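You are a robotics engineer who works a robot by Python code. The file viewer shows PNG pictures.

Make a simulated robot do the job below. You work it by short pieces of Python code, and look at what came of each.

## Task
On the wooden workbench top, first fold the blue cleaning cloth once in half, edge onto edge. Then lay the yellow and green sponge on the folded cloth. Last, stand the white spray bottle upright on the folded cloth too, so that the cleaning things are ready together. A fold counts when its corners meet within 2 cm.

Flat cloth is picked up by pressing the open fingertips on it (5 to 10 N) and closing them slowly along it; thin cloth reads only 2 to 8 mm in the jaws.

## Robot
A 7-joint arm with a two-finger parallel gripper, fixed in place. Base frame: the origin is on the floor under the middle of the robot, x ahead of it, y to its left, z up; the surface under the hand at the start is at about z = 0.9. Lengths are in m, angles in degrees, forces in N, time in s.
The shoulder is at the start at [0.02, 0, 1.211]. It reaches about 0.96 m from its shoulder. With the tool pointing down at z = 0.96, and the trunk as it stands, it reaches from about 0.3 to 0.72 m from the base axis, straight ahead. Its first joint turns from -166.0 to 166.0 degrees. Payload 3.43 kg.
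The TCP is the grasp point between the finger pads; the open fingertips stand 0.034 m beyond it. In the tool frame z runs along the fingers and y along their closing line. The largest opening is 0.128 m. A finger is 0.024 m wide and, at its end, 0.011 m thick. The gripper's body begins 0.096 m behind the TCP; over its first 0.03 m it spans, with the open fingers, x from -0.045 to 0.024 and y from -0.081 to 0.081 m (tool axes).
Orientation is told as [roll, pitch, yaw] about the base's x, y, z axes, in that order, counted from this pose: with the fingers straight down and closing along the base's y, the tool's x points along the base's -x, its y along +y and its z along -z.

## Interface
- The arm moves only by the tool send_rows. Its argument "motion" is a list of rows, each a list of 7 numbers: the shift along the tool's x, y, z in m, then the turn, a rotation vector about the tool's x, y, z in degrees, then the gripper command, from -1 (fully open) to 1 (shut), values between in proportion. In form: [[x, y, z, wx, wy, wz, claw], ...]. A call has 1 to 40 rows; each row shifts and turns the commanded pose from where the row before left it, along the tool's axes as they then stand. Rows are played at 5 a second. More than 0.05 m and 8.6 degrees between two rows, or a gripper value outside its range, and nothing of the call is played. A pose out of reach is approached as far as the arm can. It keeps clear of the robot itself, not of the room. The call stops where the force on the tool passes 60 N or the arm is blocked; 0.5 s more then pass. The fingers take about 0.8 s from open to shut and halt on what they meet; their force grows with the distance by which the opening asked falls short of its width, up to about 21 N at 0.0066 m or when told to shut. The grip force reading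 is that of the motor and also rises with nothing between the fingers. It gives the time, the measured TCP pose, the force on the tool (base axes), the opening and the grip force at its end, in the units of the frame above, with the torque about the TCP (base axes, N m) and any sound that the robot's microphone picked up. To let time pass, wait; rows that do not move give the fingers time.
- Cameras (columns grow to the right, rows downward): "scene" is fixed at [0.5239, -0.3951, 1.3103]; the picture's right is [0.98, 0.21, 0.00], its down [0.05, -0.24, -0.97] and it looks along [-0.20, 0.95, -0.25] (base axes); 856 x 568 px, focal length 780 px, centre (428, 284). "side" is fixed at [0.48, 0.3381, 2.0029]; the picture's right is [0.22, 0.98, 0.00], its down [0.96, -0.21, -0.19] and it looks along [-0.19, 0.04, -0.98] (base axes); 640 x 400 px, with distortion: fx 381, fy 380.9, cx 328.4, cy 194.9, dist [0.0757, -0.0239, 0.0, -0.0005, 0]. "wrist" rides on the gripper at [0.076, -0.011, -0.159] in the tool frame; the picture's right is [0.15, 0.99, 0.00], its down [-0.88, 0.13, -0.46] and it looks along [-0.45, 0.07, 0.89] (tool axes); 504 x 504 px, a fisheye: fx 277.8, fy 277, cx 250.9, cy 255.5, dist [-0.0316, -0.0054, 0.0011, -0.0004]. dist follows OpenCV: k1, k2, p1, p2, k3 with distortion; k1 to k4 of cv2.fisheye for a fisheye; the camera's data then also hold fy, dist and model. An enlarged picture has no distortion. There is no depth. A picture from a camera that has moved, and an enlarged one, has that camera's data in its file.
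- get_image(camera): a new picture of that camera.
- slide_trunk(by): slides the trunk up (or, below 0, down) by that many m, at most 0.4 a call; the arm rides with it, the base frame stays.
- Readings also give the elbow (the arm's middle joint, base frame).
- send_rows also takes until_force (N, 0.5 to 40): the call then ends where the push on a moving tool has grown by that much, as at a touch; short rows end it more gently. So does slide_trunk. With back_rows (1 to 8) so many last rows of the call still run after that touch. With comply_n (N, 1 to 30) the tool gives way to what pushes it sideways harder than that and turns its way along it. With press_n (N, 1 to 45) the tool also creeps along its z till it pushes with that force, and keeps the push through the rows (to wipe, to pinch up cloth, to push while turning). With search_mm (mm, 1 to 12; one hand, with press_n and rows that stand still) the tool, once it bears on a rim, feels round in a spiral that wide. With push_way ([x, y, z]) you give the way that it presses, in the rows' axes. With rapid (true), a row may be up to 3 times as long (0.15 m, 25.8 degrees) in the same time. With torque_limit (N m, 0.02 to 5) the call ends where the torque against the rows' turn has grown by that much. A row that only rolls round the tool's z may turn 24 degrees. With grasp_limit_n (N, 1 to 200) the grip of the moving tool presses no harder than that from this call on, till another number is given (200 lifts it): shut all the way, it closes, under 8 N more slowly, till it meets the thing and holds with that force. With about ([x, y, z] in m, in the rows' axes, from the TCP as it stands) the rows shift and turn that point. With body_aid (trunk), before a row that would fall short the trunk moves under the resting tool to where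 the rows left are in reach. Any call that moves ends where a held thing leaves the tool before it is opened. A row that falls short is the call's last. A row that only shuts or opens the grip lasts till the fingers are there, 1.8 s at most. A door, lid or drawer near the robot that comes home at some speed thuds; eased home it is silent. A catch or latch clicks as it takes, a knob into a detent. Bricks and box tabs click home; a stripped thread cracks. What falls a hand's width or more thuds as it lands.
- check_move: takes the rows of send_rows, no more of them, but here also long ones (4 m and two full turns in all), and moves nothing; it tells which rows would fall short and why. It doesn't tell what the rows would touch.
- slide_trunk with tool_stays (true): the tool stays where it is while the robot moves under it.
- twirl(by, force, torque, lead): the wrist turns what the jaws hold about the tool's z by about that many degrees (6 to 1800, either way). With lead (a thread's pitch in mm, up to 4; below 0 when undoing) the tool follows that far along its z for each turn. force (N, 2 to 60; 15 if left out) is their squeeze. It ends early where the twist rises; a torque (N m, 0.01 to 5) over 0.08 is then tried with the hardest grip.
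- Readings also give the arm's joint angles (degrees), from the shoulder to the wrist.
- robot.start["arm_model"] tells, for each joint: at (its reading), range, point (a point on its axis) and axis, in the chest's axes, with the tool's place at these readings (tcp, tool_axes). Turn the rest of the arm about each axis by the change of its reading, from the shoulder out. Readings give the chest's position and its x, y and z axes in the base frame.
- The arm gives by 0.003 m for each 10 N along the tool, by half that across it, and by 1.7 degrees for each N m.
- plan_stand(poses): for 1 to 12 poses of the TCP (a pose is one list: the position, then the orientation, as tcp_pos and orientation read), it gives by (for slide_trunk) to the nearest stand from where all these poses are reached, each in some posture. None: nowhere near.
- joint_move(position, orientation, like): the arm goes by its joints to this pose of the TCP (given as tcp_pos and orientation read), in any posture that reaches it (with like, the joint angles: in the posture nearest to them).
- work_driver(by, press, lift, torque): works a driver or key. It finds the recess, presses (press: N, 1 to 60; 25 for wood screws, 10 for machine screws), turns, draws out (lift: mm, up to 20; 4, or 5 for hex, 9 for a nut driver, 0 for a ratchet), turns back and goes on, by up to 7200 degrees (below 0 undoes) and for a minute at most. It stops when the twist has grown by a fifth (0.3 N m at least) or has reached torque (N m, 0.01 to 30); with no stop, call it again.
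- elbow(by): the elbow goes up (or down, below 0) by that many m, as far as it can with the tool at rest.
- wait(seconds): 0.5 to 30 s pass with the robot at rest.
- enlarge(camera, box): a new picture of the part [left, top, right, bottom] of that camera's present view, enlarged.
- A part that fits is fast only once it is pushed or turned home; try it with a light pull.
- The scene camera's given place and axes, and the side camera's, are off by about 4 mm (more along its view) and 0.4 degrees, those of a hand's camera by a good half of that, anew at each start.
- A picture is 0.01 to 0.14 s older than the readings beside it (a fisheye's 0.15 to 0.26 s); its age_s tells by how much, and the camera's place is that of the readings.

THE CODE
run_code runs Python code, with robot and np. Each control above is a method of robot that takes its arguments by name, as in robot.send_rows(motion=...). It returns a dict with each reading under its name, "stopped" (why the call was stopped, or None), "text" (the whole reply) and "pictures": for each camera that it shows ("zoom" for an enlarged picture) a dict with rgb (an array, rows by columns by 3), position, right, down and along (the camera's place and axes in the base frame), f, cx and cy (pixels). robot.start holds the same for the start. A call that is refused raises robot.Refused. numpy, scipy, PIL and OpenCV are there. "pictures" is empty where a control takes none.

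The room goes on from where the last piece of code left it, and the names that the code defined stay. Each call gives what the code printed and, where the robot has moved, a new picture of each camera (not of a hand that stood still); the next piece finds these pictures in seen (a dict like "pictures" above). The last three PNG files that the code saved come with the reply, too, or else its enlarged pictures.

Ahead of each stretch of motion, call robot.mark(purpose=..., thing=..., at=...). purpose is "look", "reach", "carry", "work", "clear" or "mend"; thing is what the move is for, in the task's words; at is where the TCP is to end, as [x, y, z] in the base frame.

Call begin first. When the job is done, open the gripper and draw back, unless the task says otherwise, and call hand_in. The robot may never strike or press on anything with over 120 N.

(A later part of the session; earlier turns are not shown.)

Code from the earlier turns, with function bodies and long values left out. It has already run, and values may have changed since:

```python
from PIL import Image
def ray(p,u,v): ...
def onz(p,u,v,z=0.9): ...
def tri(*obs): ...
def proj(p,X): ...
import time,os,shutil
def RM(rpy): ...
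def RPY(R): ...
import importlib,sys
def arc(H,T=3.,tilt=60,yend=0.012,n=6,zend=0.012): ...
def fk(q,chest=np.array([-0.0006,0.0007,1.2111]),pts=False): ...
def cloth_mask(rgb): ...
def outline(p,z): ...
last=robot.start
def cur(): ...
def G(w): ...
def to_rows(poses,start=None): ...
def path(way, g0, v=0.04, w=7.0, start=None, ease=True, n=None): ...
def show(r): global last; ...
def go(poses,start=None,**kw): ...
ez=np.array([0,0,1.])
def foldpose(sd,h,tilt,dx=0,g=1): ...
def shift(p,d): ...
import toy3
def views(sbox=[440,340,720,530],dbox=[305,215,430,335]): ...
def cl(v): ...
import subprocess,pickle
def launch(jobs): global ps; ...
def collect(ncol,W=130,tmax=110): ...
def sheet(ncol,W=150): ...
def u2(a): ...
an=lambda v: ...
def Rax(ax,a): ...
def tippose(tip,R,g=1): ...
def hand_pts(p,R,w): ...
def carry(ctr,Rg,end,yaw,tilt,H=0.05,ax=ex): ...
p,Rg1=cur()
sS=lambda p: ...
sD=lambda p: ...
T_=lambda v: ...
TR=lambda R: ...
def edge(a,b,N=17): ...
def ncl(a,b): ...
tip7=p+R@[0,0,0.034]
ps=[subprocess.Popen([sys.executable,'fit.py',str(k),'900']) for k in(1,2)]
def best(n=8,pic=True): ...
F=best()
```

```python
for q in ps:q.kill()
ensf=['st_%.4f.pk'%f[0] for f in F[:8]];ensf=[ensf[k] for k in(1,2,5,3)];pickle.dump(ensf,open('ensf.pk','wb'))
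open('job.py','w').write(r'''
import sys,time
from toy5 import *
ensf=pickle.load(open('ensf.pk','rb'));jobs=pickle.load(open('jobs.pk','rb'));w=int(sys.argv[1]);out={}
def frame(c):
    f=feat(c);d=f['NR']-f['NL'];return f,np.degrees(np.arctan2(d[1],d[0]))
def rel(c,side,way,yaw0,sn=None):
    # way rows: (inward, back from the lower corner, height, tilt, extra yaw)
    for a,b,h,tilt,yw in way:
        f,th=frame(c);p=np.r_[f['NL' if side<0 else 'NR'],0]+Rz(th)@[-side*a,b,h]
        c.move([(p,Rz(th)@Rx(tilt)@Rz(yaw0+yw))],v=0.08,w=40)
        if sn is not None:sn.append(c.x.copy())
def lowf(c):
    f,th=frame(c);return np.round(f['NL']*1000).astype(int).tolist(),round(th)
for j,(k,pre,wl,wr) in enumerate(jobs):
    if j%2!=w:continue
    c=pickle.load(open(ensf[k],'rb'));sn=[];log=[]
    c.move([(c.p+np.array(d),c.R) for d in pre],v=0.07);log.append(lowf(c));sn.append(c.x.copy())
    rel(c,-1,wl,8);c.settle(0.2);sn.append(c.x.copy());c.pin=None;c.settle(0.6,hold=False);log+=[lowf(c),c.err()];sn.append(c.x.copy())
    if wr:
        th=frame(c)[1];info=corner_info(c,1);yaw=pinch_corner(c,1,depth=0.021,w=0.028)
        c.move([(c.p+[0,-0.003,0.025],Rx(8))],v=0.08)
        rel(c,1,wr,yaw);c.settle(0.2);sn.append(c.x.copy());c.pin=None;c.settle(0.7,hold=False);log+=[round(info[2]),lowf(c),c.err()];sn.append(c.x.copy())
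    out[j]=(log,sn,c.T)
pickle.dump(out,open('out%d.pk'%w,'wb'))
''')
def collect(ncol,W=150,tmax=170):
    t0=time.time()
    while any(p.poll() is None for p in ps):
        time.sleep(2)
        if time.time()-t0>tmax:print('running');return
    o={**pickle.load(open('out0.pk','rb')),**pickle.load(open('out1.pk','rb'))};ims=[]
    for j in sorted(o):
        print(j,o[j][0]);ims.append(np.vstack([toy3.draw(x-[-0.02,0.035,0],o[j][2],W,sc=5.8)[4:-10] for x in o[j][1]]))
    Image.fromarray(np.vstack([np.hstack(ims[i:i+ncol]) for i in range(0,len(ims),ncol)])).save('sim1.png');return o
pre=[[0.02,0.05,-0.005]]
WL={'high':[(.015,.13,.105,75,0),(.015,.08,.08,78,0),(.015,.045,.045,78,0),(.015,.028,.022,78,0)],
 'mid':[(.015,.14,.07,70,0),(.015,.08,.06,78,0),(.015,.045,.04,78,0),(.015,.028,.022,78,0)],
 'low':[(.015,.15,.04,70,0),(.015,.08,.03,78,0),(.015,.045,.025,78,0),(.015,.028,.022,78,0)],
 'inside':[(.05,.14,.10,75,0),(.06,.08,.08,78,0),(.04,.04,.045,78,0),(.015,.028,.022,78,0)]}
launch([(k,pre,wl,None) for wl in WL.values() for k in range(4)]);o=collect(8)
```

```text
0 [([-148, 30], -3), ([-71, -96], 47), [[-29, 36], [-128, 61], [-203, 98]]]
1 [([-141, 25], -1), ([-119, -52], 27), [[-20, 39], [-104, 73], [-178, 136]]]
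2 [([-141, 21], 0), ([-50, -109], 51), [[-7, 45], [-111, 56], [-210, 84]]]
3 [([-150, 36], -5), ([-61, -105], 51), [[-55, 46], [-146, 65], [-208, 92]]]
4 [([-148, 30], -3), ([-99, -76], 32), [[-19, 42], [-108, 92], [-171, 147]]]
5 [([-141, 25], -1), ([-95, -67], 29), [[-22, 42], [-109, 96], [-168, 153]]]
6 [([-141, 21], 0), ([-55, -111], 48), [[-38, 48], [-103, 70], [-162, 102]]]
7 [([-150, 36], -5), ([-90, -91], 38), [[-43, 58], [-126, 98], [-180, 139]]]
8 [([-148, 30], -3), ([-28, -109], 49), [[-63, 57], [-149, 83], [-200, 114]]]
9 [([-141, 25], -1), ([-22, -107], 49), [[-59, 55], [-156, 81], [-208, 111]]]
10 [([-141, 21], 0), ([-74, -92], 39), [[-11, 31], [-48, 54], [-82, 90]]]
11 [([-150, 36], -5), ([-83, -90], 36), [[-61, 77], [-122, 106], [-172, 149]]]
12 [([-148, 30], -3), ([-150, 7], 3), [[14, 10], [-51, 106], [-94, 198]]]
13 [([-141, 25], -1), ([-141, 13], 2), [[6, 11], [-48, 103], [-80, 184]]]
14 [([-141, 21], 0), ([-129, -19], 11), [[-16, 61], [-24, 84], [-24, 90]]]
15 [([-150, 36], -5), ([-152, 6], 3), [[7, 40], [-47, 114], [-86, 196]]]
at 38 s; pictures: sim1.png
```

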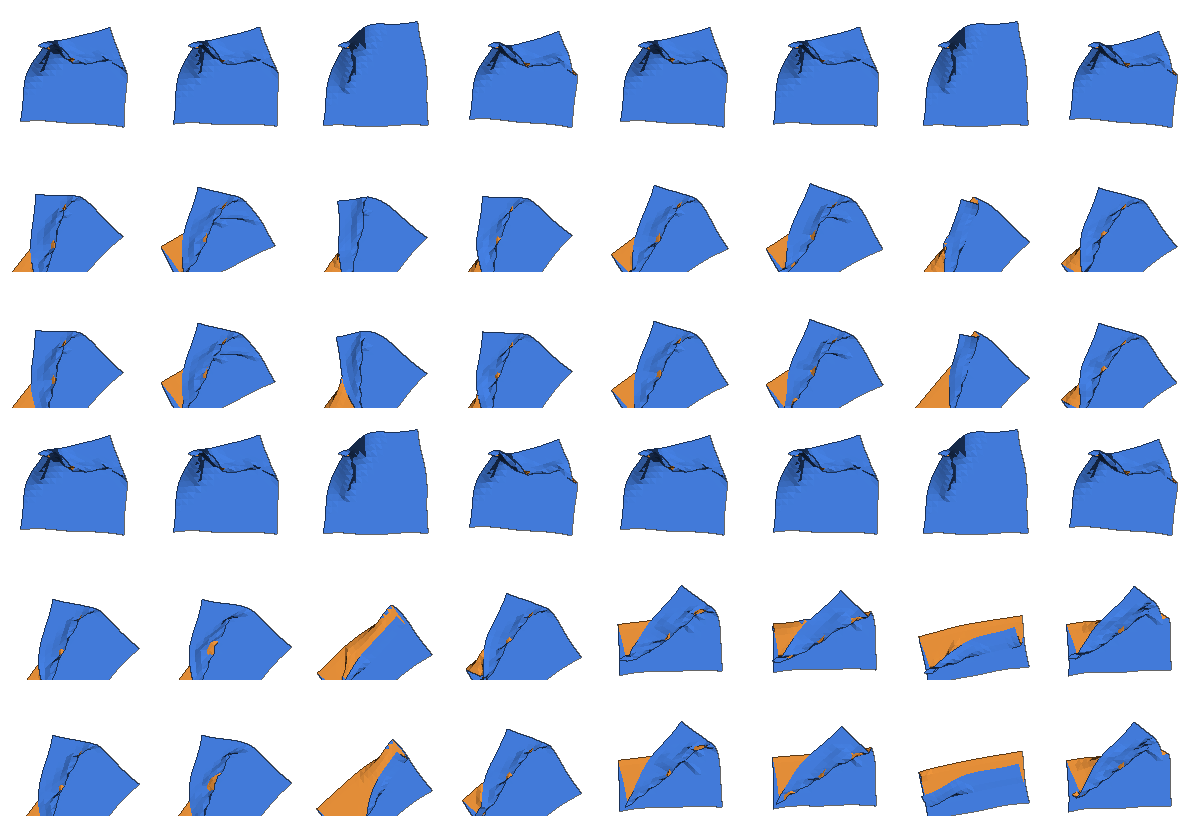

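```python
WL={'a':[(.06,.14,.10,75,0),(.075,.07,.075,80,0),(.05,.025,.04,85,0),(.015,.018,.022,85,0)],
 'b':[(.07,.14,.10,75,0),(.09,.06,.06,80,0),(.06,.02,.03,85,0),(.015,.018,.022,85,0)],
 'c':[(.06,.14,.12,80,0),(.07,.07,.10,85,0),(.05,.02,.06,90,0),(.015,.018,.022,85,0)]}
WR=[(.09,.14,.07,45,0),(.07,.07,.06,75,0),(.045,.025,.04,85,0),(.015,.018,.022,85,0)]
launch([(k,pre,wl,WR) for wl in WL.values() for k in range(4)]);o=collect(12,W=120)
```

```text
running
at 38 s; pictures: none, as the robot has not moved
```

```python
o=collect(12,W=120)
```

```text
0 [([-148, 30], -3), ([-157, 17], -1), [[24, -8], [-38, 97], [-74, 186]], 93, ([-158, 17], -3), [[27, -13], [-2, -4], [-1, 2]]]
1 [([-141, 25], -1), ([-142, 21], -1), [[21, -21], [-44, 82], [-89, 174]], 99, ([-143, 21], -1), [[9, -26], [9, -32], [-6, 0]]]
2 [([-141, 21], 0), ([-137, 4], 4), [[0, 6], [-23, 58], [-28, 94]], 64, ([-138, 4], 4), [[16, -26], [16, -30], [14, -4]]]
3 [([-150, 36], -5), ([-163, 19], -2), [[20, 20], [-36, 105], [-71, 192]], 96, ([-169, 25], -11), [[11, 7], [9, -3], [3, 45]]]
4 [([-148, 30], -3), ([-156, 17], -1), [[7, 17], [-40, 102], [-70, 186]], 88, ([-153, 16], -4), [[12, 2], [-9, 6], [-7, 12]]]
5 [([-141, 25], -1), ([-142, 22], -1), [[21, -21], [-45, 84], [-88, 176]], 98, ([-143, 22], -1), [[9, -26], [9, -32], [-6, 0]]]
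6 [([-141, 21], 0), ([-139, 7], 3), [[-5, 10], [-4, -3], [-6, 2]], -45, ([-139, 13], -6), [[6, 5], [4, -3], [0, 35]]]
7 [([-150, 36], -5), ([-162, 23], -4), [[18, 19], [-31, 100], [-61, 185]], 91, ([-166, 25], -8), [[12, 20], [3, -2], [-2, 40]]]
8 [([-148, 30], -3), ([-155, 7], 1), [[27, -14], [-49, 91], [-100, 189]], 101, ([-159, 11], -4), [[25, -20], [-1, -3], [0, 7]]]
9 [([-141, 25], -1), ([-141, 18], 1), [[9, -14], [-43, 80], [-69, 158]], 85, ([-143, 18], 0), [[6, -24], [6, -32], [6, -11]]]
10 [([-141, 21], 0), ([-135, -10], 8), [[9, 3], [-46, 78], [-94, 160]], 102, ([-138, -9], 6), [[-2, 66], [-2, 50], [-4, 21]]]
11 [([-150, 36], -5), ([-157, 6], 2), [[14, 22], [-47, 97], [-89, 185]], 98, ([-160, 10], -3), [[18, 24], [6, -2], [-24, 41]]]
at 38 s; pictures: sim1.png
```

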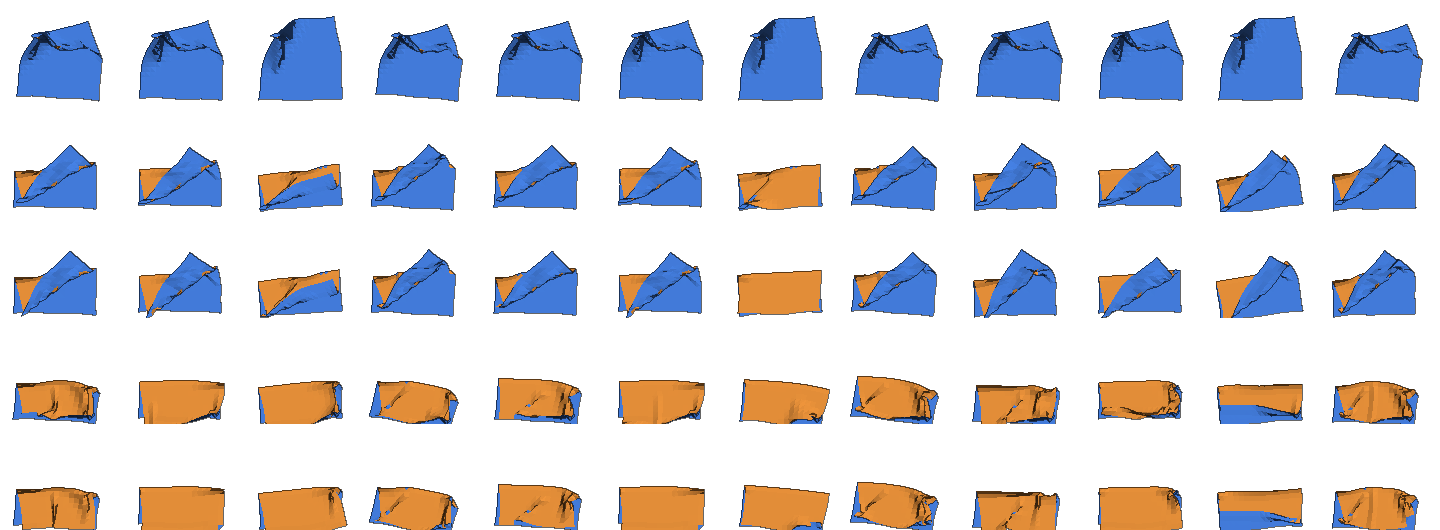

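```python
p,R=cur()
def RL(th,tilt,yw=0): return Rax(ez,th)@Rax([1,0,0],tilt)@Rax(ez,8+yw-5)@Rg1
print(RPY(RL(5,61)),RPY(R))
w1=tippose(tip7+[0.024,0.052,-0.005],R);w2=tippose([0.442,0.468,1.002],RL(4,73))
robot.mark(purpose='mend',thing='blue cleaning cloth',at=[float(v) for v in w2[0]])
r=go(path([w1],1,v=0.014)+path([w2],1,v=0.014,w=4,start=w1[:2]))
a2,a3=views([420,320,700,530],[295,210,425,335])
```

```text
[ 48.9793  43.1204 -26.2708] [ 47.9  44.  -27.4]
{'stopped': None, 'clock': 40.9, 'tcp_pos': [0.4436, 0.4368, 1.0125], 'orientation': [64.5, 48.1, -15.7], 'force': [-0.4, 0.1, 0.4], 'torque': [0.02, 0.04, 0.0], 'width': 0.0021, 'grip_force': 16.4, 'joint angles': [23.1, 85.2, 66.5, 103.2, 25.2, 15.5, 20.4], 'elbow': [0.3641, -0.1083, 1.226], 'chest position': [-0.0006, 0.0007, 1.2111]}
at 41 s; pictures: scene, wrist, side, 102_zoom.png, 103_zoom.png
```

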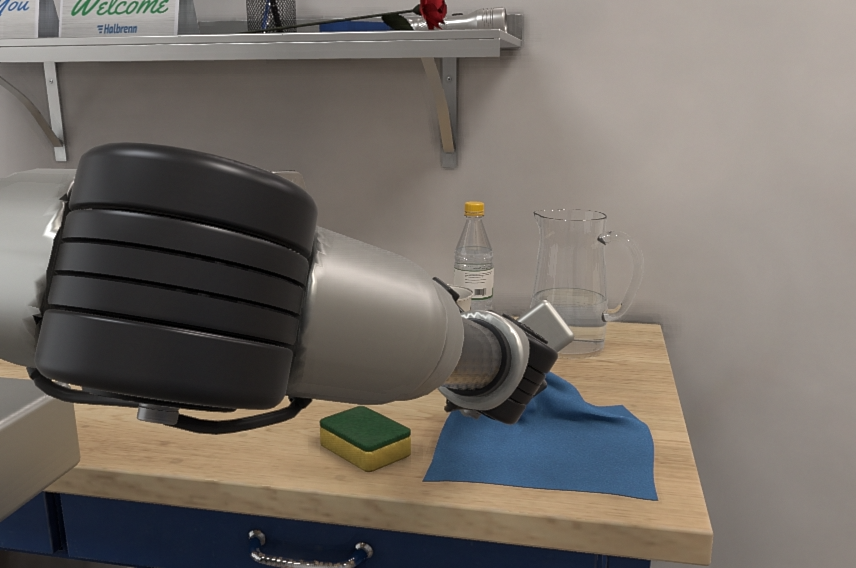

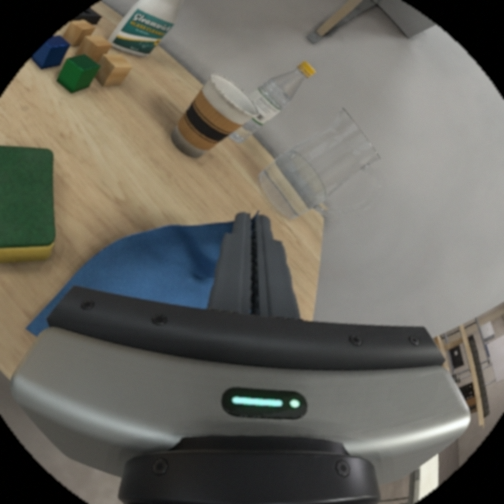

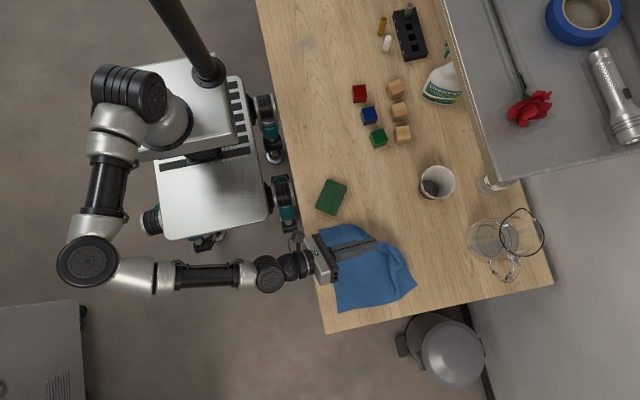

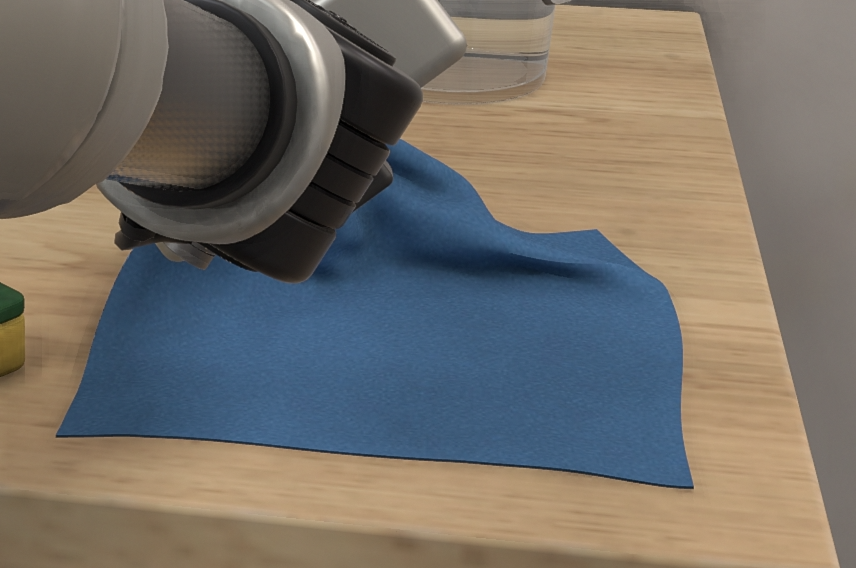

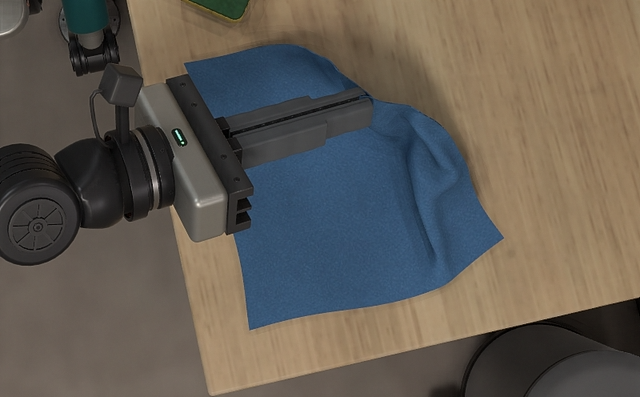

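```python
NL8=tri((sS(a2),56,435),(sD(a3),184,62))[0];NR8=tri((sS(a2),693,487),(sD(a3),249,330))[0];R8=tri((sS(a2),597,230),(sD(a3),504,237))[0]
th=an(NR8-NL8);print(NL8,NR8,R8,th)
def LW(NL,th,a,b,h,tilt,yw=0): return tippose(np.r_[NL[:2],0.902]+Rax(ez,th)@[a,b,h],RL(th,tilt,yw))
def clear(pp,w=0.004):
    m=9
    for a,b,_ in pp:
        H=hand_pts(a,b,w);d=np.where(H[:,1]>0.295,H[:,2]-0.9,np.hypot(0.295-H[:,1],np.maximum(H[:,2]-0.9,0)));m=min(m,d.min())
    return round(float(m),4)
wy=[LW(NL8,th,.088,.065,.062,80),LW(NL8,th,.06,.02,.033,84),LW(NL8,th,.015,.018,.026,84)]
pp=path(wy,1,v=0.014,w=4);print(clear(pp),robot.check_move(motion=to_rows(pp))['text'])
robot.mark(purpose='work',thing='blue cleaning cloth',at=[float(v) for v in wy[-1][0]])
if clear(pp)>0.004:
    r=go(path(wy[:2],1,v=0.014,w=4))
    a2,a3=views([400,340,700,540],[295,210,425,335])
```

```text
[0.3642 0.3333 0.8996] [0.6038 0.3394 0.9019] [0.5758 0.5751 0.9027] 1.4566502474010545
0.01 every row is in reach
{'stopped': None, 'clock': 44.1, 'tcp_pos': [0.4238, 0.3224, 0.939], 'orientation': [80.9, 51.3, -6.4], 'force': [-0.9, 0.0, 0.7], 'torque': [-0.01, 0.0, 0.01], 'width': 0.0018, 'grip_force': 16.3, 'joint angles': [43.7, 102.9, 60.8, 106.8, 17.1, 25.6, 7.1], 'elbow': [0.2946, -0.2162, 1.1152], 'chest position': [0.0005, 0.0005, 1.21]}
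at 44 s; pictures: scene, wrist, side, 107_zoom.png, 108_zoom.png
```

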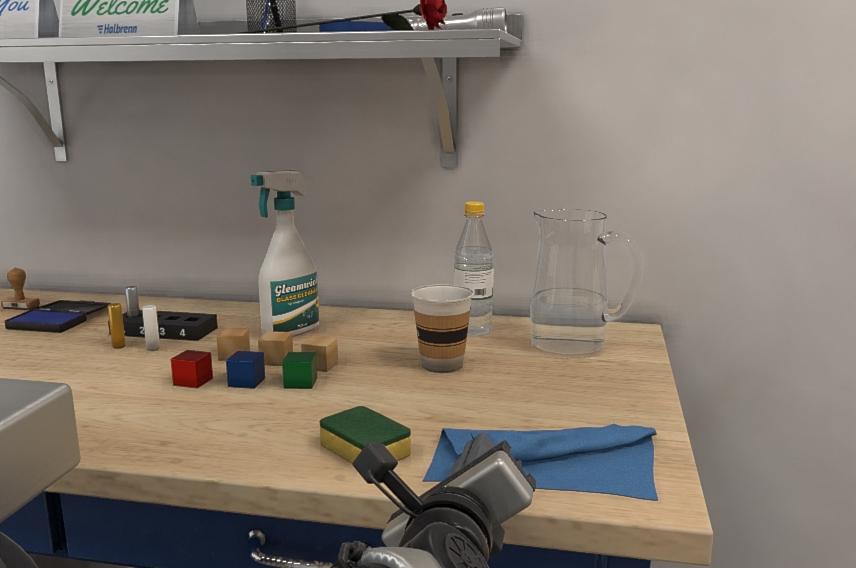

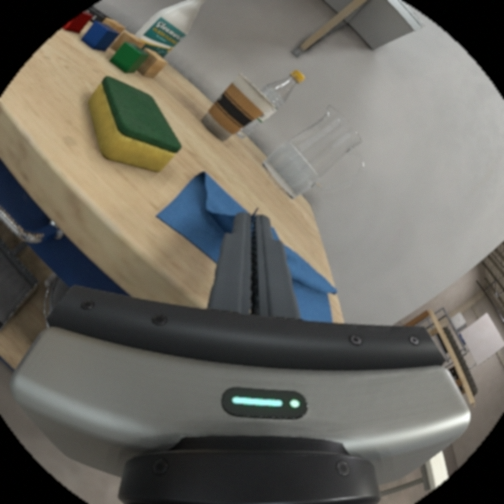

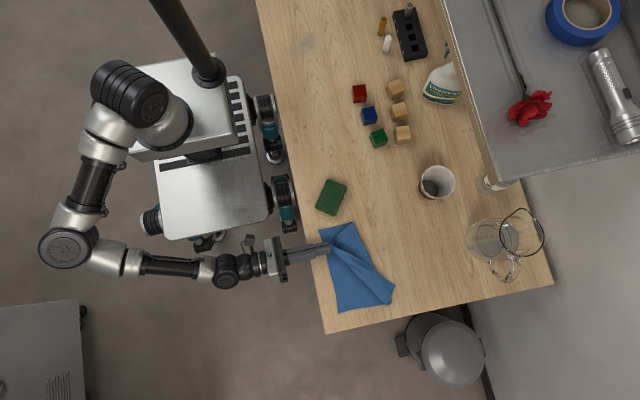

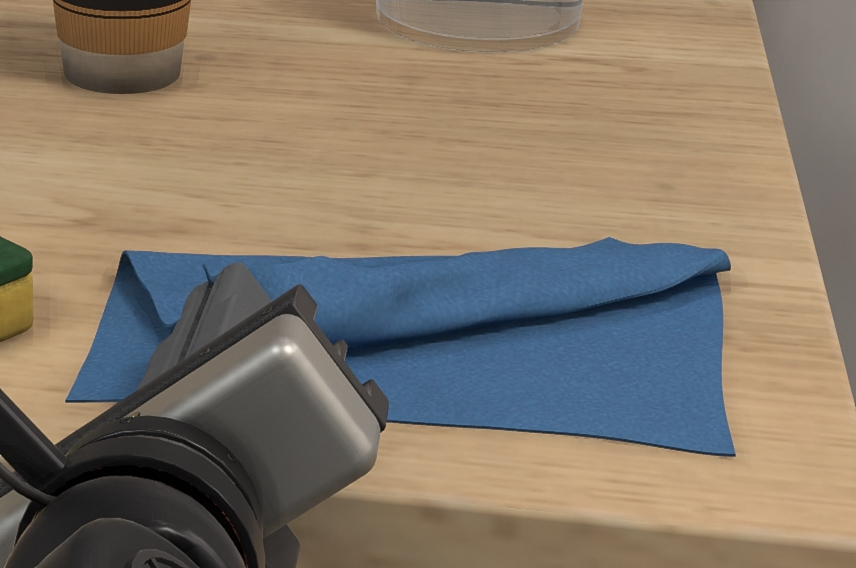

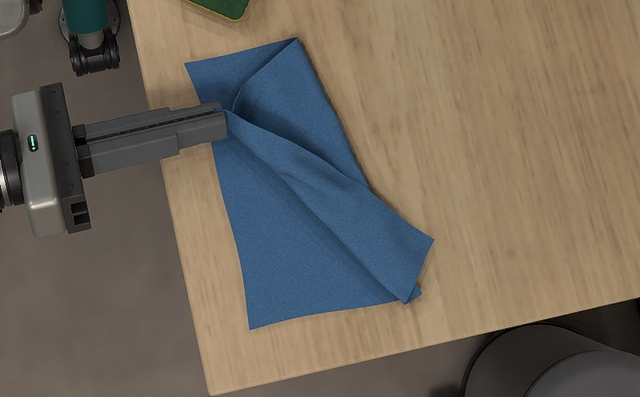

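```python
a1=robot.enlarge(camera='wrist',box=[145,150,285,290])['pictures']['zoom'];W9=seen['wrist']
NL9=tri((sS(a2),66,401),(sD(a3),184,62),(W9,157,215));A9=tri((sS(a2),124,251),(sD(a3),298,38),(W9,204,172));R9=tri((sS(a2),609,237),(sD(a3),435,239));NR9=tri((sS(a2),735,454),(sD(a3),249,330))
print(NL9,A9,R9,NR9,np.linalg.norm(A9[0]-NL9[0]),sep='\n')
p,R=cur();print(p+R@[0,0,0.034],'tip',tri((sS(a2),204,263),(W9,258,207)))
b1=robot.enlarge(camera='side',box=[312,215,372,265])['pictures']['zoom']
b2=robot.enlarge(camera='side',box=[360,272,410,314])['pictures']['zoom']
```

```text
(array([0.3647, 0.3333, 0.9007]), [0.0013592486902196986, 0.0008268496500117884, 0.00143874293174613])
(array([0.3669, 0.4375, 0.9126]), [0.00022190877078894666, 0.0008797435009738489, 0.0010593176224026897])
(array([0.5641, 0.5156, 0.9025]), [0.0006310401307031538, 0.0006310401307031953])
(array([0.6039, 0.3394, 0.9022]), [0.0006920653612586347, 0.0006920653612585377])
0.10491048947828084
[0.4234 0.3562 0.9356] tip (array([0.413 , 0.3507, 0.952 ]), [0.0005210235852207935, 0.0005210235852205777])
at 44 s; pictures: 110_zoom.png, 111_zoom.png, 112_zoom.png
```

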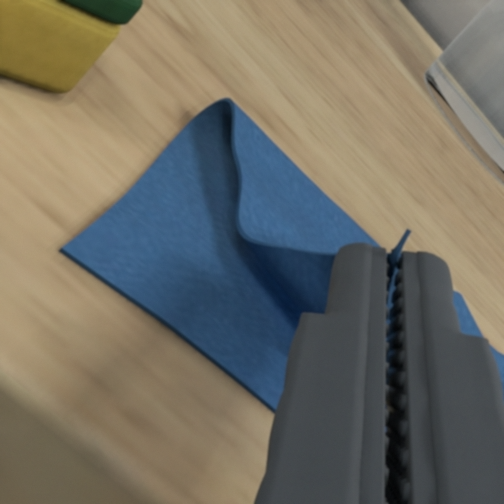

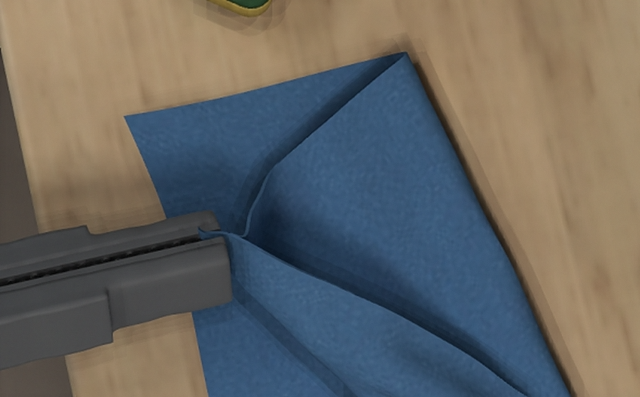

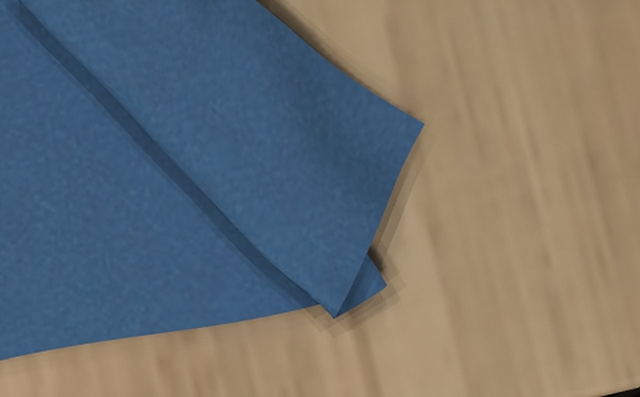

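```python
P0=tri((sD(b1),124,115),(a1,62,250));P1=tri((sD(b1),407,53),(a1,227,98));P2=tri((sD(b1),269,172),(a1,243,237));P4=tri((sD(b1),199,228),(a1,409,230))
for q in(P0,P1,P2,P4):print(q)
d=lambda a,b:np.linalg.norm(a[0]-b[0]);print(d(P0,P1),d(P1,P2),d(P2,P4))
# heights along the lower side edge, assuming it runs straight in plan
for uv in [(100,222),(125,197),(160,157),(190,122),(210,105),(227,98)]:
    o_,d_=ray(a1,*uv);n=np.cross(P1[0]-P0[0],ez);t_=((P0[0]-o_)@n)/(d_@n);print(uv,o_+t_*d_)
print('right Z',onz(sD(b2),386,286,.905),onz(sD(b2),335,317,.908),onz(sD(b2),424,124,.902),np.linalg.norm(onz(sD(b2),386,286,.905)-NR9[0]))
```

```text
(array([0.3649, 0.3328, 0.9015]), [0.0004773615846661386, 0.00047736158466623663])
(array([0.3667, 0.4374, 0.9135]), [0.0008849340140127432, 0.0008849340140127939])
(array([0.3952, 0.3797, 0.91  ]), [0.001435730853388402, 0.0014357308533883791])
(array([0.4134, 0.3502, 0.952 ]), [5.913939671665623e-06, 5.913939671608089e-06])
0.10526858481417635 0.06442563510692263 0.05440098202634793
(100, 222) [0.366  0.3996 0.8742]
(125, 197) [0.3662 0.4085 0.8806]
(160, 157) [0.3659 0.3923 0.9046]
(190, 122) [0.3656 0.3774 0.9233]
(210, 105) [0.366  0.3977 0.9224]
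(227, 98) [0.3673 0.4745 0.9005]
right Z [0.6058 0.4925 0.905 ] [0.6107 0.4754 0.908 ] [0.5637 0.5152 0.902 ] 0.15310680607262372
at 44 s; pictures: none, as the robot has not moved
```

```python
e=LW(P0[0],th,.014,.023,.025,84)
robot.mark(purpose='work',thing='blue cleaning cloth',at=[float(v) for v in e[0]])
r=go(path([e],1,v=0.012))
a2,a3=views([400,340,700,540],[295,210,425,335])
a1=robot.enlarge(camera='wrist',box=[170,140,330,300])['pictures']['zoom']
```

```text
{'stopped': None, 'clock': 45.8, 'tcp_pos': [0.3772, 0.3209, 0.9294], 'orientation': [81.2, 50.9, -5.8], 'force': [-0.1, 0.6, 0.6], 'torque': [0.01, 0.01, -0.02], 'width': 0.0018, 'grip_force': 16.7, 'joint angles': [47.6, 105.4, 58.1, 113.5, 15.7, 21.4, 3.4], 'elbow': [0.2726, -0.231, 1.0948], 'chest position': [0.0005, 0.0005, 1.21]}
at 46 s; pictures: scene, wrist, side, 114_zoom.png, 115_zoom.png, 116_zoom.png
```

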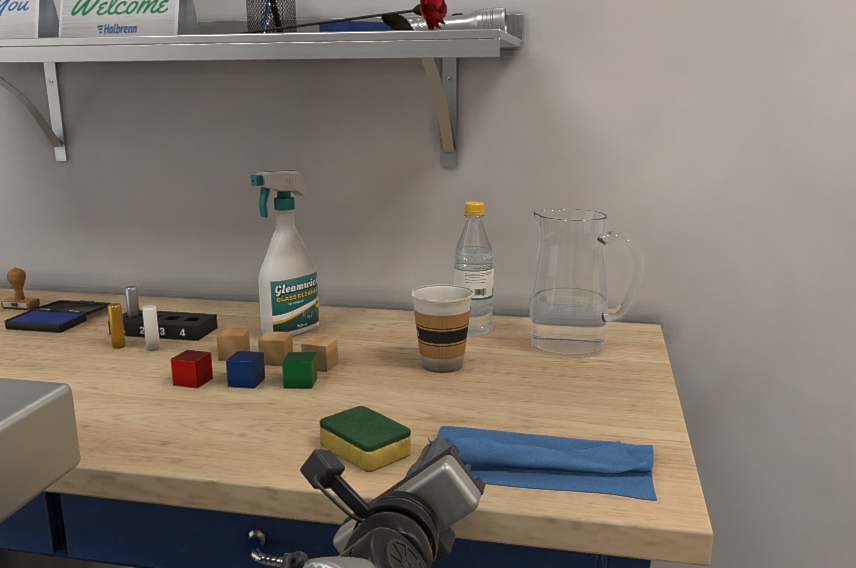

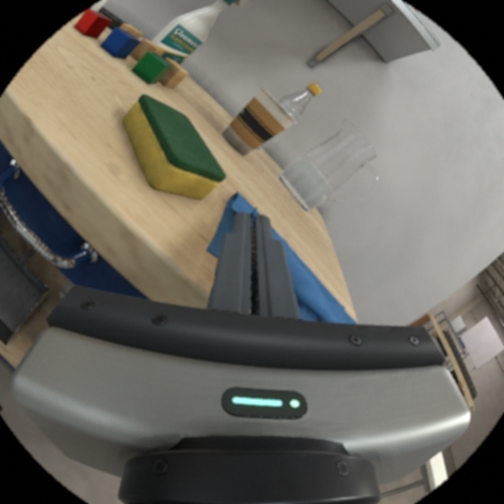

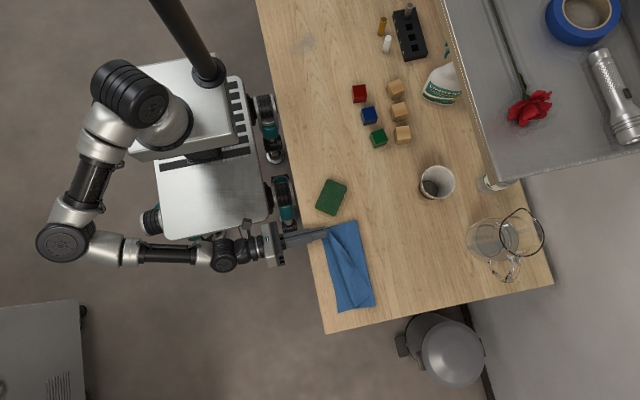

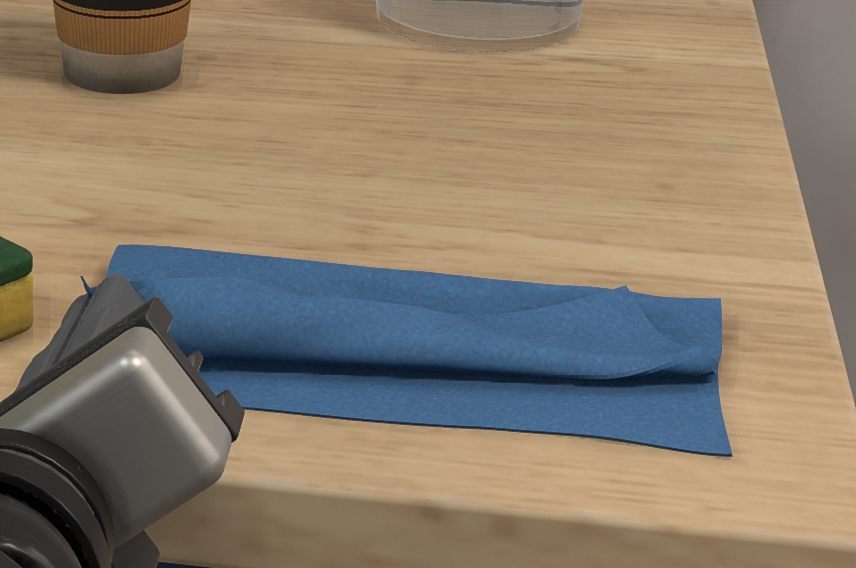

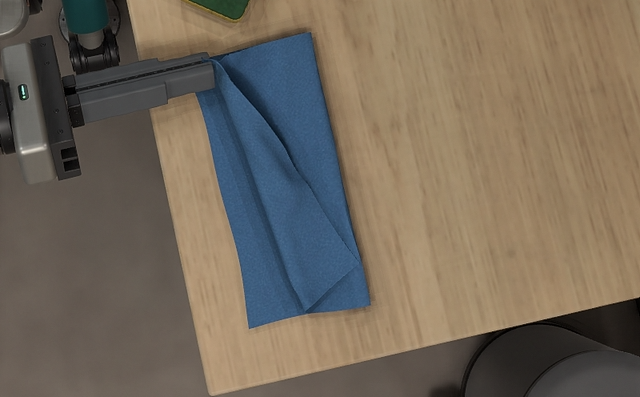

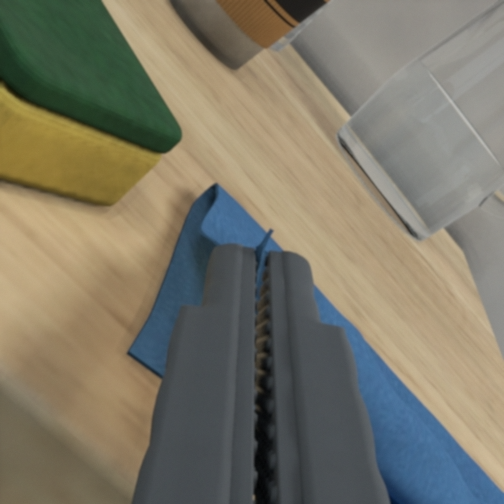

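```python
S10,D10,W10=seen['scene'],seen['side'],seen['wrist']
b1=robot.enlarge(camera='side',box=[325,265,395,318])['pictures']['zoom']
b2=robot.enlarge(camera='scene',box=[560,425,675,505])['pictures']['zoom']
b3=robot.enlarge(camera='side',box=[312,212,382,265])['pictures']['zoom']
for n,ob in dict(R=[(sS(a2),626,286),(sD(a3),359,262)],AR=[(sS(a2),721,299),(sD(a3),370,305)],BR=[(sS(a2),714,373),(sD(a3),307,313)],NR=[(sS(a2),731,455),(sD(a3),249,328)],AL=[(sS(a2),119,245),(sD(a3),310,32),(a1,216,184)]).items():print(n,tri(*ob))
print('NL',onz(a1,128,353,.901));p,R=cur();print(p+R@[0,0,.034])
```

```text
R (array([0.5683, 0.4448, 0.9133]), [0.0010343217675849313, 0.0010343217675850762])
AR (array([0.6053, 0.4458, 0.9109]), [0.0008465010314283088, 0.0008465010314284074])
BR (array([0.6001, 0.3915, 0.9062]), [0.00032769297079571235, 0.0003276929707958159])
NR (array([0.6024, 0.3397, 0.9014]), [0.000821381943241172, 0.0008213819432411183])
AL (array([0.3625, 0.4496, 0.9098]), [0.00040896091333165503, 0.00034154036716250004, 0.00046060369339216874])
NL [0.3621 0.3316 0.901 ]
[0.3766 0.3547 0.9261]
at 46 s; pictures: 118_zoom.png, 119_zoom.png, 120_zoom.png
```

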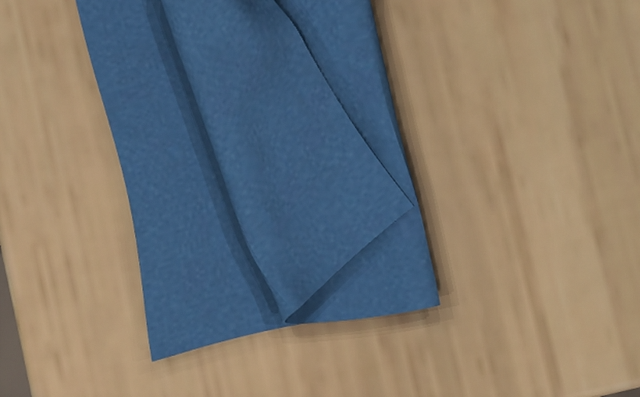

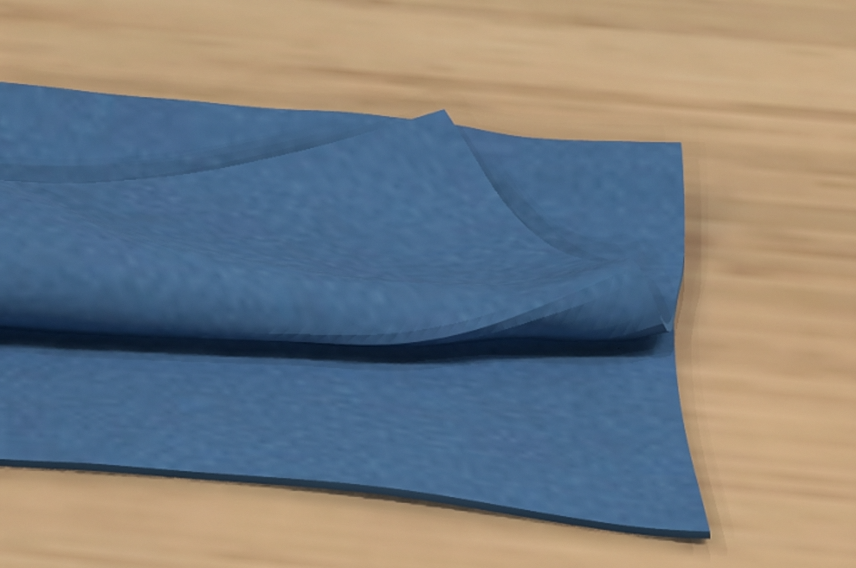

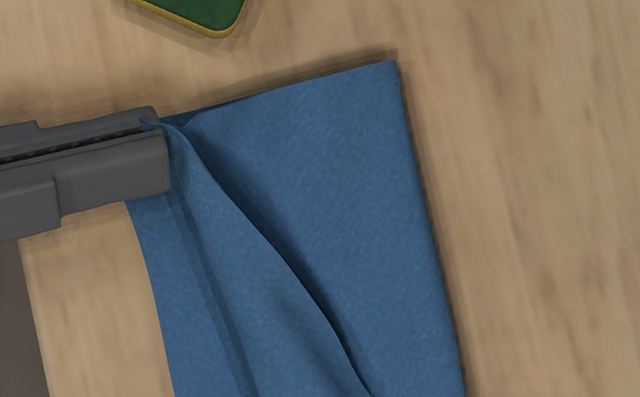

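```python
def TW(ps_):return (T_(ps_[0]+ps_[1]@[0,0,.034]),TR(ps_[1]@Rg1.T))
h2=dict(NL=T_(NL8),th=th-5,w8=TW(w2),w9=[TW(wy[0]),TW(wy[1])],w10=[TW(cur())],
  obs=[{(-1,-1):T_(R8)},{(-1,-1):T_(R9[0]),(0,0):T_(P0[0]),(0,-1):T_(NR9[0]),(12,-1):T_([0.611,0.474,0.908])},
       {(-1,-1):T_([0.5683,0.4448,0.9133]),(0,0):T_([0.3621,0.3316,0.901]),(0,-1):T_([0.6024,0.3397,0.9014]),(12,-1):T_([0.600,0.388,0.906]),(8,-1):T_([0.605,0.447,0.911]),(8,0):T_([0.3625,0.452,0.91])}])
pickle.dump(h2,open('h2.pk','wb'))
open('fit2.py','w').write(r'''
import sys,time
from toy5 import *
H2=pickle.load(open('h2.pk','rb'))
def replay2(kw,cut):
    c=Cloth(**kw);I=c.I;d=c.x0[I[0,-1]]-c.x0[I[0,0]];a=H2['th']-np.degrees(np.arctan2(d[1],d[0]))
    c.x=(c.x-c.x0[I[0,0]])@Rz(a).T+np.r_[H2['NL'][:2],0];yaw=pinch_corner(c,-1,depth=0.021,w=0.028)
    c.loc=c.loc@Rz(yaw-9.3+0).T@Rz(-4).T;Rs=Rz(4-yaw+9.3);c.R=Rs;p0=c.p.copy();hold=I[:2].ravel();xh=c.x[hold].copy();p1,R1=H2['w8'];rv=Rot.from_matrix(R1@Rs.T).as_rotvec()
    for t in np.linspace(0,1,70)[1:]:
        c.p=p0+(p1-p0)*[t,t,t**.6];c.R=Rot.from_rotvec(rv*t).as_matrix()@Rs;c.step(0.02,np.r_[c.pin,hold],np.r_[c.p+c.loc@c.R.T,xh])
    res=[];xs=[]
    for k,way in enumerate(([],H2['w9'],H2['w10'])):
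        c.move(way,v=0.06,w=20);c.settle(0.3);res+=[(c.x[I[j]]-v)[:2]*1000 for j,v in H2['obs'][k].items()];xs.append(c.x.copy())
        if (np.array(res)**2).sum()>cut:return None
    return np.array(res),xs,c
me=sys.argv[1];rng=np.random.default_rng(int(me));out=[];t0=time.time();n=0;TT=float(sys.argv[2])
lo=np.log([.008,12,5,.15,.15,.7]);hi=np.log([.018,200,200,.45,.9,8])
while time.time()-t0<TT:
    n+=1
    if len(out)>4 and time.time()-t0>TT*.45:
        b=out[int(rng.integers(min(5,len(out))))][1];z=np.log([b[k] for k in('lg','Ks','Kd','mu','muc','damp')])+rng.normal(size=6)*(hi-lo)*.1;dg=b['diag']
    else:z=rng.uniform(lo,hi);dg=int(rng.choice([1,1,1,1,0,2]))
    v=np.exp(np.clip(z,lo,hi));kw=dict(lg=float(v[0]),Ks=float(v[1]),Kd=float(min(v[1],v[2])),mu=float(v[3]),muc=float(v[4]),damp=float(v[5]),diag=dg)
    r=replay2(kw,out[7][0]**2*22 if len(out)>7 else 22*35**2)
    if r is None:continue
    e=float(np.sqrt((r[0]**2).mean()));out.append((e,kw,r[0],r[1],r[2].T));out.sort(key=lambda a:a[0]);out=out[:12]
    pickle.dump(r[2],open('s2_%.4f.pk'%e,'wb'));pickle.dump((n,out),open('g%s.tmp'%me,'wb'));os.replace('g%s.tmp'%me,'g%s.pk'%me)
''')
for f in('g1.pk','g2.pk'):os.remove(f)
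ps=[subprocess.Popen([sys.executable,'fit2.py',str(k),'520']) for k in(1,2)]
time.sleep(175);print([q.poll() for q in ps])
```

```text
[None, None]
at 46 s; pictures: none, as the robot has not moved
```

```python
time.sleep(175)
```

```text
at 46 s; pictures: none, as the robot has not moved
```

```python
time.sleep(170)
F=best(pic=False)
Image.fromarray(np.hstack([np.vstack([toy3.draw(f[3][k]-[-0.03,0.02,0],f[4],170,sc=6.3) for k in(0,1,2)]+[toy3.draw(f[3][2]-[-0.03,0.0,0],f[4],170,el=28,sc=6.8)[40:130]]) for f in F[:8]])).save('sim1.png')
```

```text
[31, 41] [None, None]
15.9 {'lg': 0.0121, 'Ks': 115.2849, 'Kd': 7.388, 'mu': 0.36, 'muc': 0.5506, 'damp': 5.1018, 'diag': 1} [[-15, 5], [1, 0], [-2, -2], [-4, 18], [-2, 11], [-1, -20]]
16.4 {'lg': 0.0091, 'Ks': 51.0238, 'Kd': 20.4947, 'mu': 0.4187, 'muc': 0.8282, 'damp': 4.634, 'diag': 1} [[0, -7], [-7, 0], [-9, -5], [-20, 49], [-16, 7], [-5, -30]]
18.1 {'lg': 0.0099, 'Ks': 106.4811, 'Kd': 28.5974, 'mu': 0.3035, 'muc': 0.558, 'damp': 6.4143, 'diag': 1} [[-14, -30], [-9, -6], [-11, -5], [-13, 36], [-18, 9], [-10, -26]]
18.2 {'lg': 0.0106, 'Ks': 120.8861, 'Kd': 6.2371, 'mu': 0.4119, 'muc': 0.6543, 'damp': 2.6355, 'diag': 1} [[5, -18], [2, 2], [-2, -2], [-17, 44], [-5, 11], [0, -24]]
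19.0 {'lg': 0.0104, 'Ks': 174.8049, 'Kd': 37.1893, 'mu': 0.2521, 'muc': 0.5873, 'damp': 4.1967, 'diag': 1} [[-3, -14], [-8, -17], [-12, -3], [-21, 47], [-18, 10], [-16, -26]]
19.0 {'lg': 0.0093, 'Ks': 43.3735, 'Kd': 43.3735, 'mu': 0.4047, 'muc': 0.7091, 'damp': 4.8404, 'diag': 1} [[-10, -5], [-10, -2], [-10, -5], [-17, 60], [-22, 10], [-6, -26]]
19.3 {'lg': 0.0113, 'Ks': 77.9276, 'Kd': 26.8779, 'mu': 0.2857, 'muc': 0.6753, 'damp': 4.1087, 'diag': 1} [[0, -28], [-14, -7], [-17, -9], [-19, 33], [-20, 4], [-15, -27]]
19.4 {'lg': 0.0121, 'Ks': 99.8321, 'Kd': 8.6288, 'mu': 0.3691, 'muc': 0.5103, 'damp': 4.7626, 'diag': 1} [[5, -22], [2, 0], [-2, -2], [-15, 40], [-4, 10], [-1, -22]]
at 46 s; pictures: sim1.png
```

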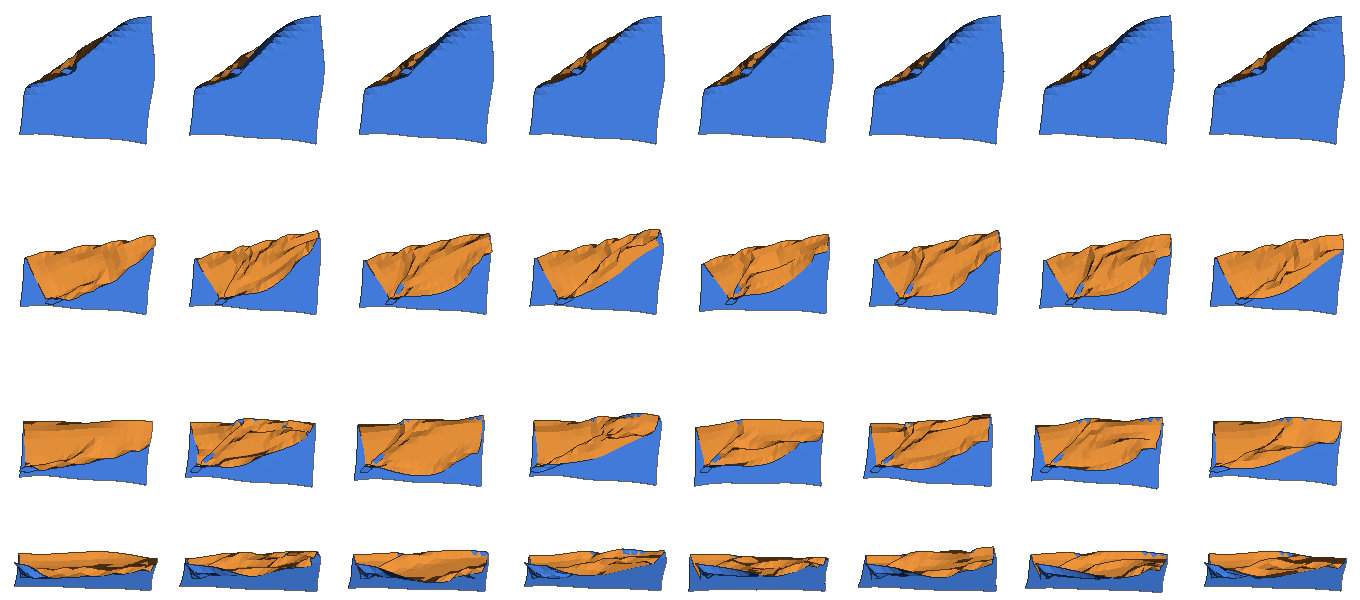

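```python
for q in ps:q.kill()
print(last['tcp_pos'], last['width'])
h2['w7']=[TW(w1),TW(w2)];pickle.dump(h2,open('h2.pk','wb'))
open('fit3.py','w').write(r'''
import sys,time
from toy5 import *
H2=pickle.load(open('h2.pk','rb'));w=int(sys.argv[1]);out=[]
fs=sorted([f for f in os.listdir('.') if f.startswith('st_')],key=lambda f:float(f[3:-3]))
for f in fs[w::2]:
    c=pickle.load(open(f,'rb'));I=c.I;res=[];xs=[]
    c.move(H2['w7'],v=0.06,w=20);c.settle(0.3)
    d=c.x[I[0,-1]]-c.x[I[0,0]];a=H2['th']-np.degrees(np.arctan2(d[1],d[0]));o=c.x[I[0,0]]*[1,1,0]
    c.x=(c.x-o)@Rz(a).T+np.r_[H2['NL'][:2],0];c.p=Rz(a)@(c.p-o)+np.r_[H2['NL'][:2],0];c.R=Rz(a)@c.R
    for k,way in enumerate(([H2['w8']],H2['w9'],H2['w10'])):
        c.move(way,v=0.06,w=20);c.settle(0.3);res+=[(c.x[I[j]]-v)[:2]*1000 for j,v in H2['obs'][k].items()];xs.append(c.x.copy())
    res=np.array(res);e=float(np.sqrt((res**2).mean()));pickle.dump(c,open('s3_%.4f.pk'%e,'wb'))
    out.append((e,dict(mu=c.mu,muc=c.muc,Ks=c.k.max(),Kd=c.k.min()),res,xs,c.T));pickle.dump((len(out),out),open('g%d.tmp'%(w+1),'wb'));os.replace('g%d.tmp'%(w+1),'g%d.pk'%(w+1))
''')
for f in('g1.pk','g2.pk'):os.remove(f)
print(len([f for f in os.listdir('.') if f.startswith('st_')]))
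ps=[subprocess.Popen([sys.executable,'fit3.py',str(k)]) for k in(0,1)]
time.sleep(170);print([q.poll() for q in ps])
```

```text
[0.3772, 0.3209, 0.9294] 0.0018
68
[None, None]
at 46 s; pictures: none, as the robot has not moved
```

```python
t0=time.time()
while any(q.poll() is None for q in ps) and time.time()-t0<160:time.sleep(2)
F=best(pic=False)
Image.fromarray(np.hstack([np.vstack([toy3.draw(f[3][k]-[-0.03,0.02,0],f[4],170,sc=6.3) for k in(0,1,2)]+[toy3.draw(f[3][2]-[-0.03,0.0,0],f[4],170,el=28,sc=6.8)[40:130]]) for f in F[:8]])).save('sim1.png')
```

```text
[25, 25] [None, None]
17.0 {'mu': 0.3903, 'muc': 0.6728, 'Ks': np.float64(71.0977), 'Kd': np.float64(71.0977)} [[-4, 19], [-8, -7], [-11, -8], [-9, 34], [-12, 4], [-12, -24]]
18.1 {'mu': 0.1617, 'muc': 0.3018, 'Ks': np.float64(34.4809), 'Kd': np.float64(8.0)} [[-8, 17], [0, -12], [-3, -5], [-15, 51], [-12, 9], [-7, -27]]
18.9 {'mu': 0.3902, 'muc': 0.798, 'Ks': np.float64(75.0759), 'Kd': np.float64(32.7609)} [[-2, -42], [-9, -5], [-13, -9], [-13, 34], [-13, -2], [-11, -29]]
19.8 {'mu': 0.1503, 'muc': 0.2642, 'Ks': np.float64(28.185), 'Kd': np.float64(8.0)} [[-23, 33], [-1, -15], [-4, -5], [-14, 53], [-14, 9], [-9, -24]]
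22.5 {'mu': 0.1913, 'muc': 0.4107, 'Ks': np.float64(33.0994), 'Kd': np.float64(8.0)} [[-29, 39], [-1, -7], [-3, -4], [-17, 63], [-12, 11], [-4, -30]]
23.0 {'mu': 0.142, 'muc': 0.1673, 'Ks': np.float64(10.3391), 'Kd': np.float64(10.3391)} [[-21, 44], [6, -22], [3, -1], [-13, 56], [-16, 15], [-8, -23]]
23.2 {'mu': 0.1704, 'muc': 0.3772, 'Ks': np.float64(39.845), 'Kd': np.float64(8.0)} [[-32, 40], [-3, -10], [-5, -6], [-17, 62], [-13, 8], [-7, -32]]
24.4 {'mu': 0.1546, 'muc': 0.3175, 'Ks': np.float64(63.9749), 'Kd': np.float64(8.0)} [[-18, 29], [5, -29], [2, -1], [-25, 70], [-15, 12], [-12, -30]]
at 46 s; pictures: sim1.png
```

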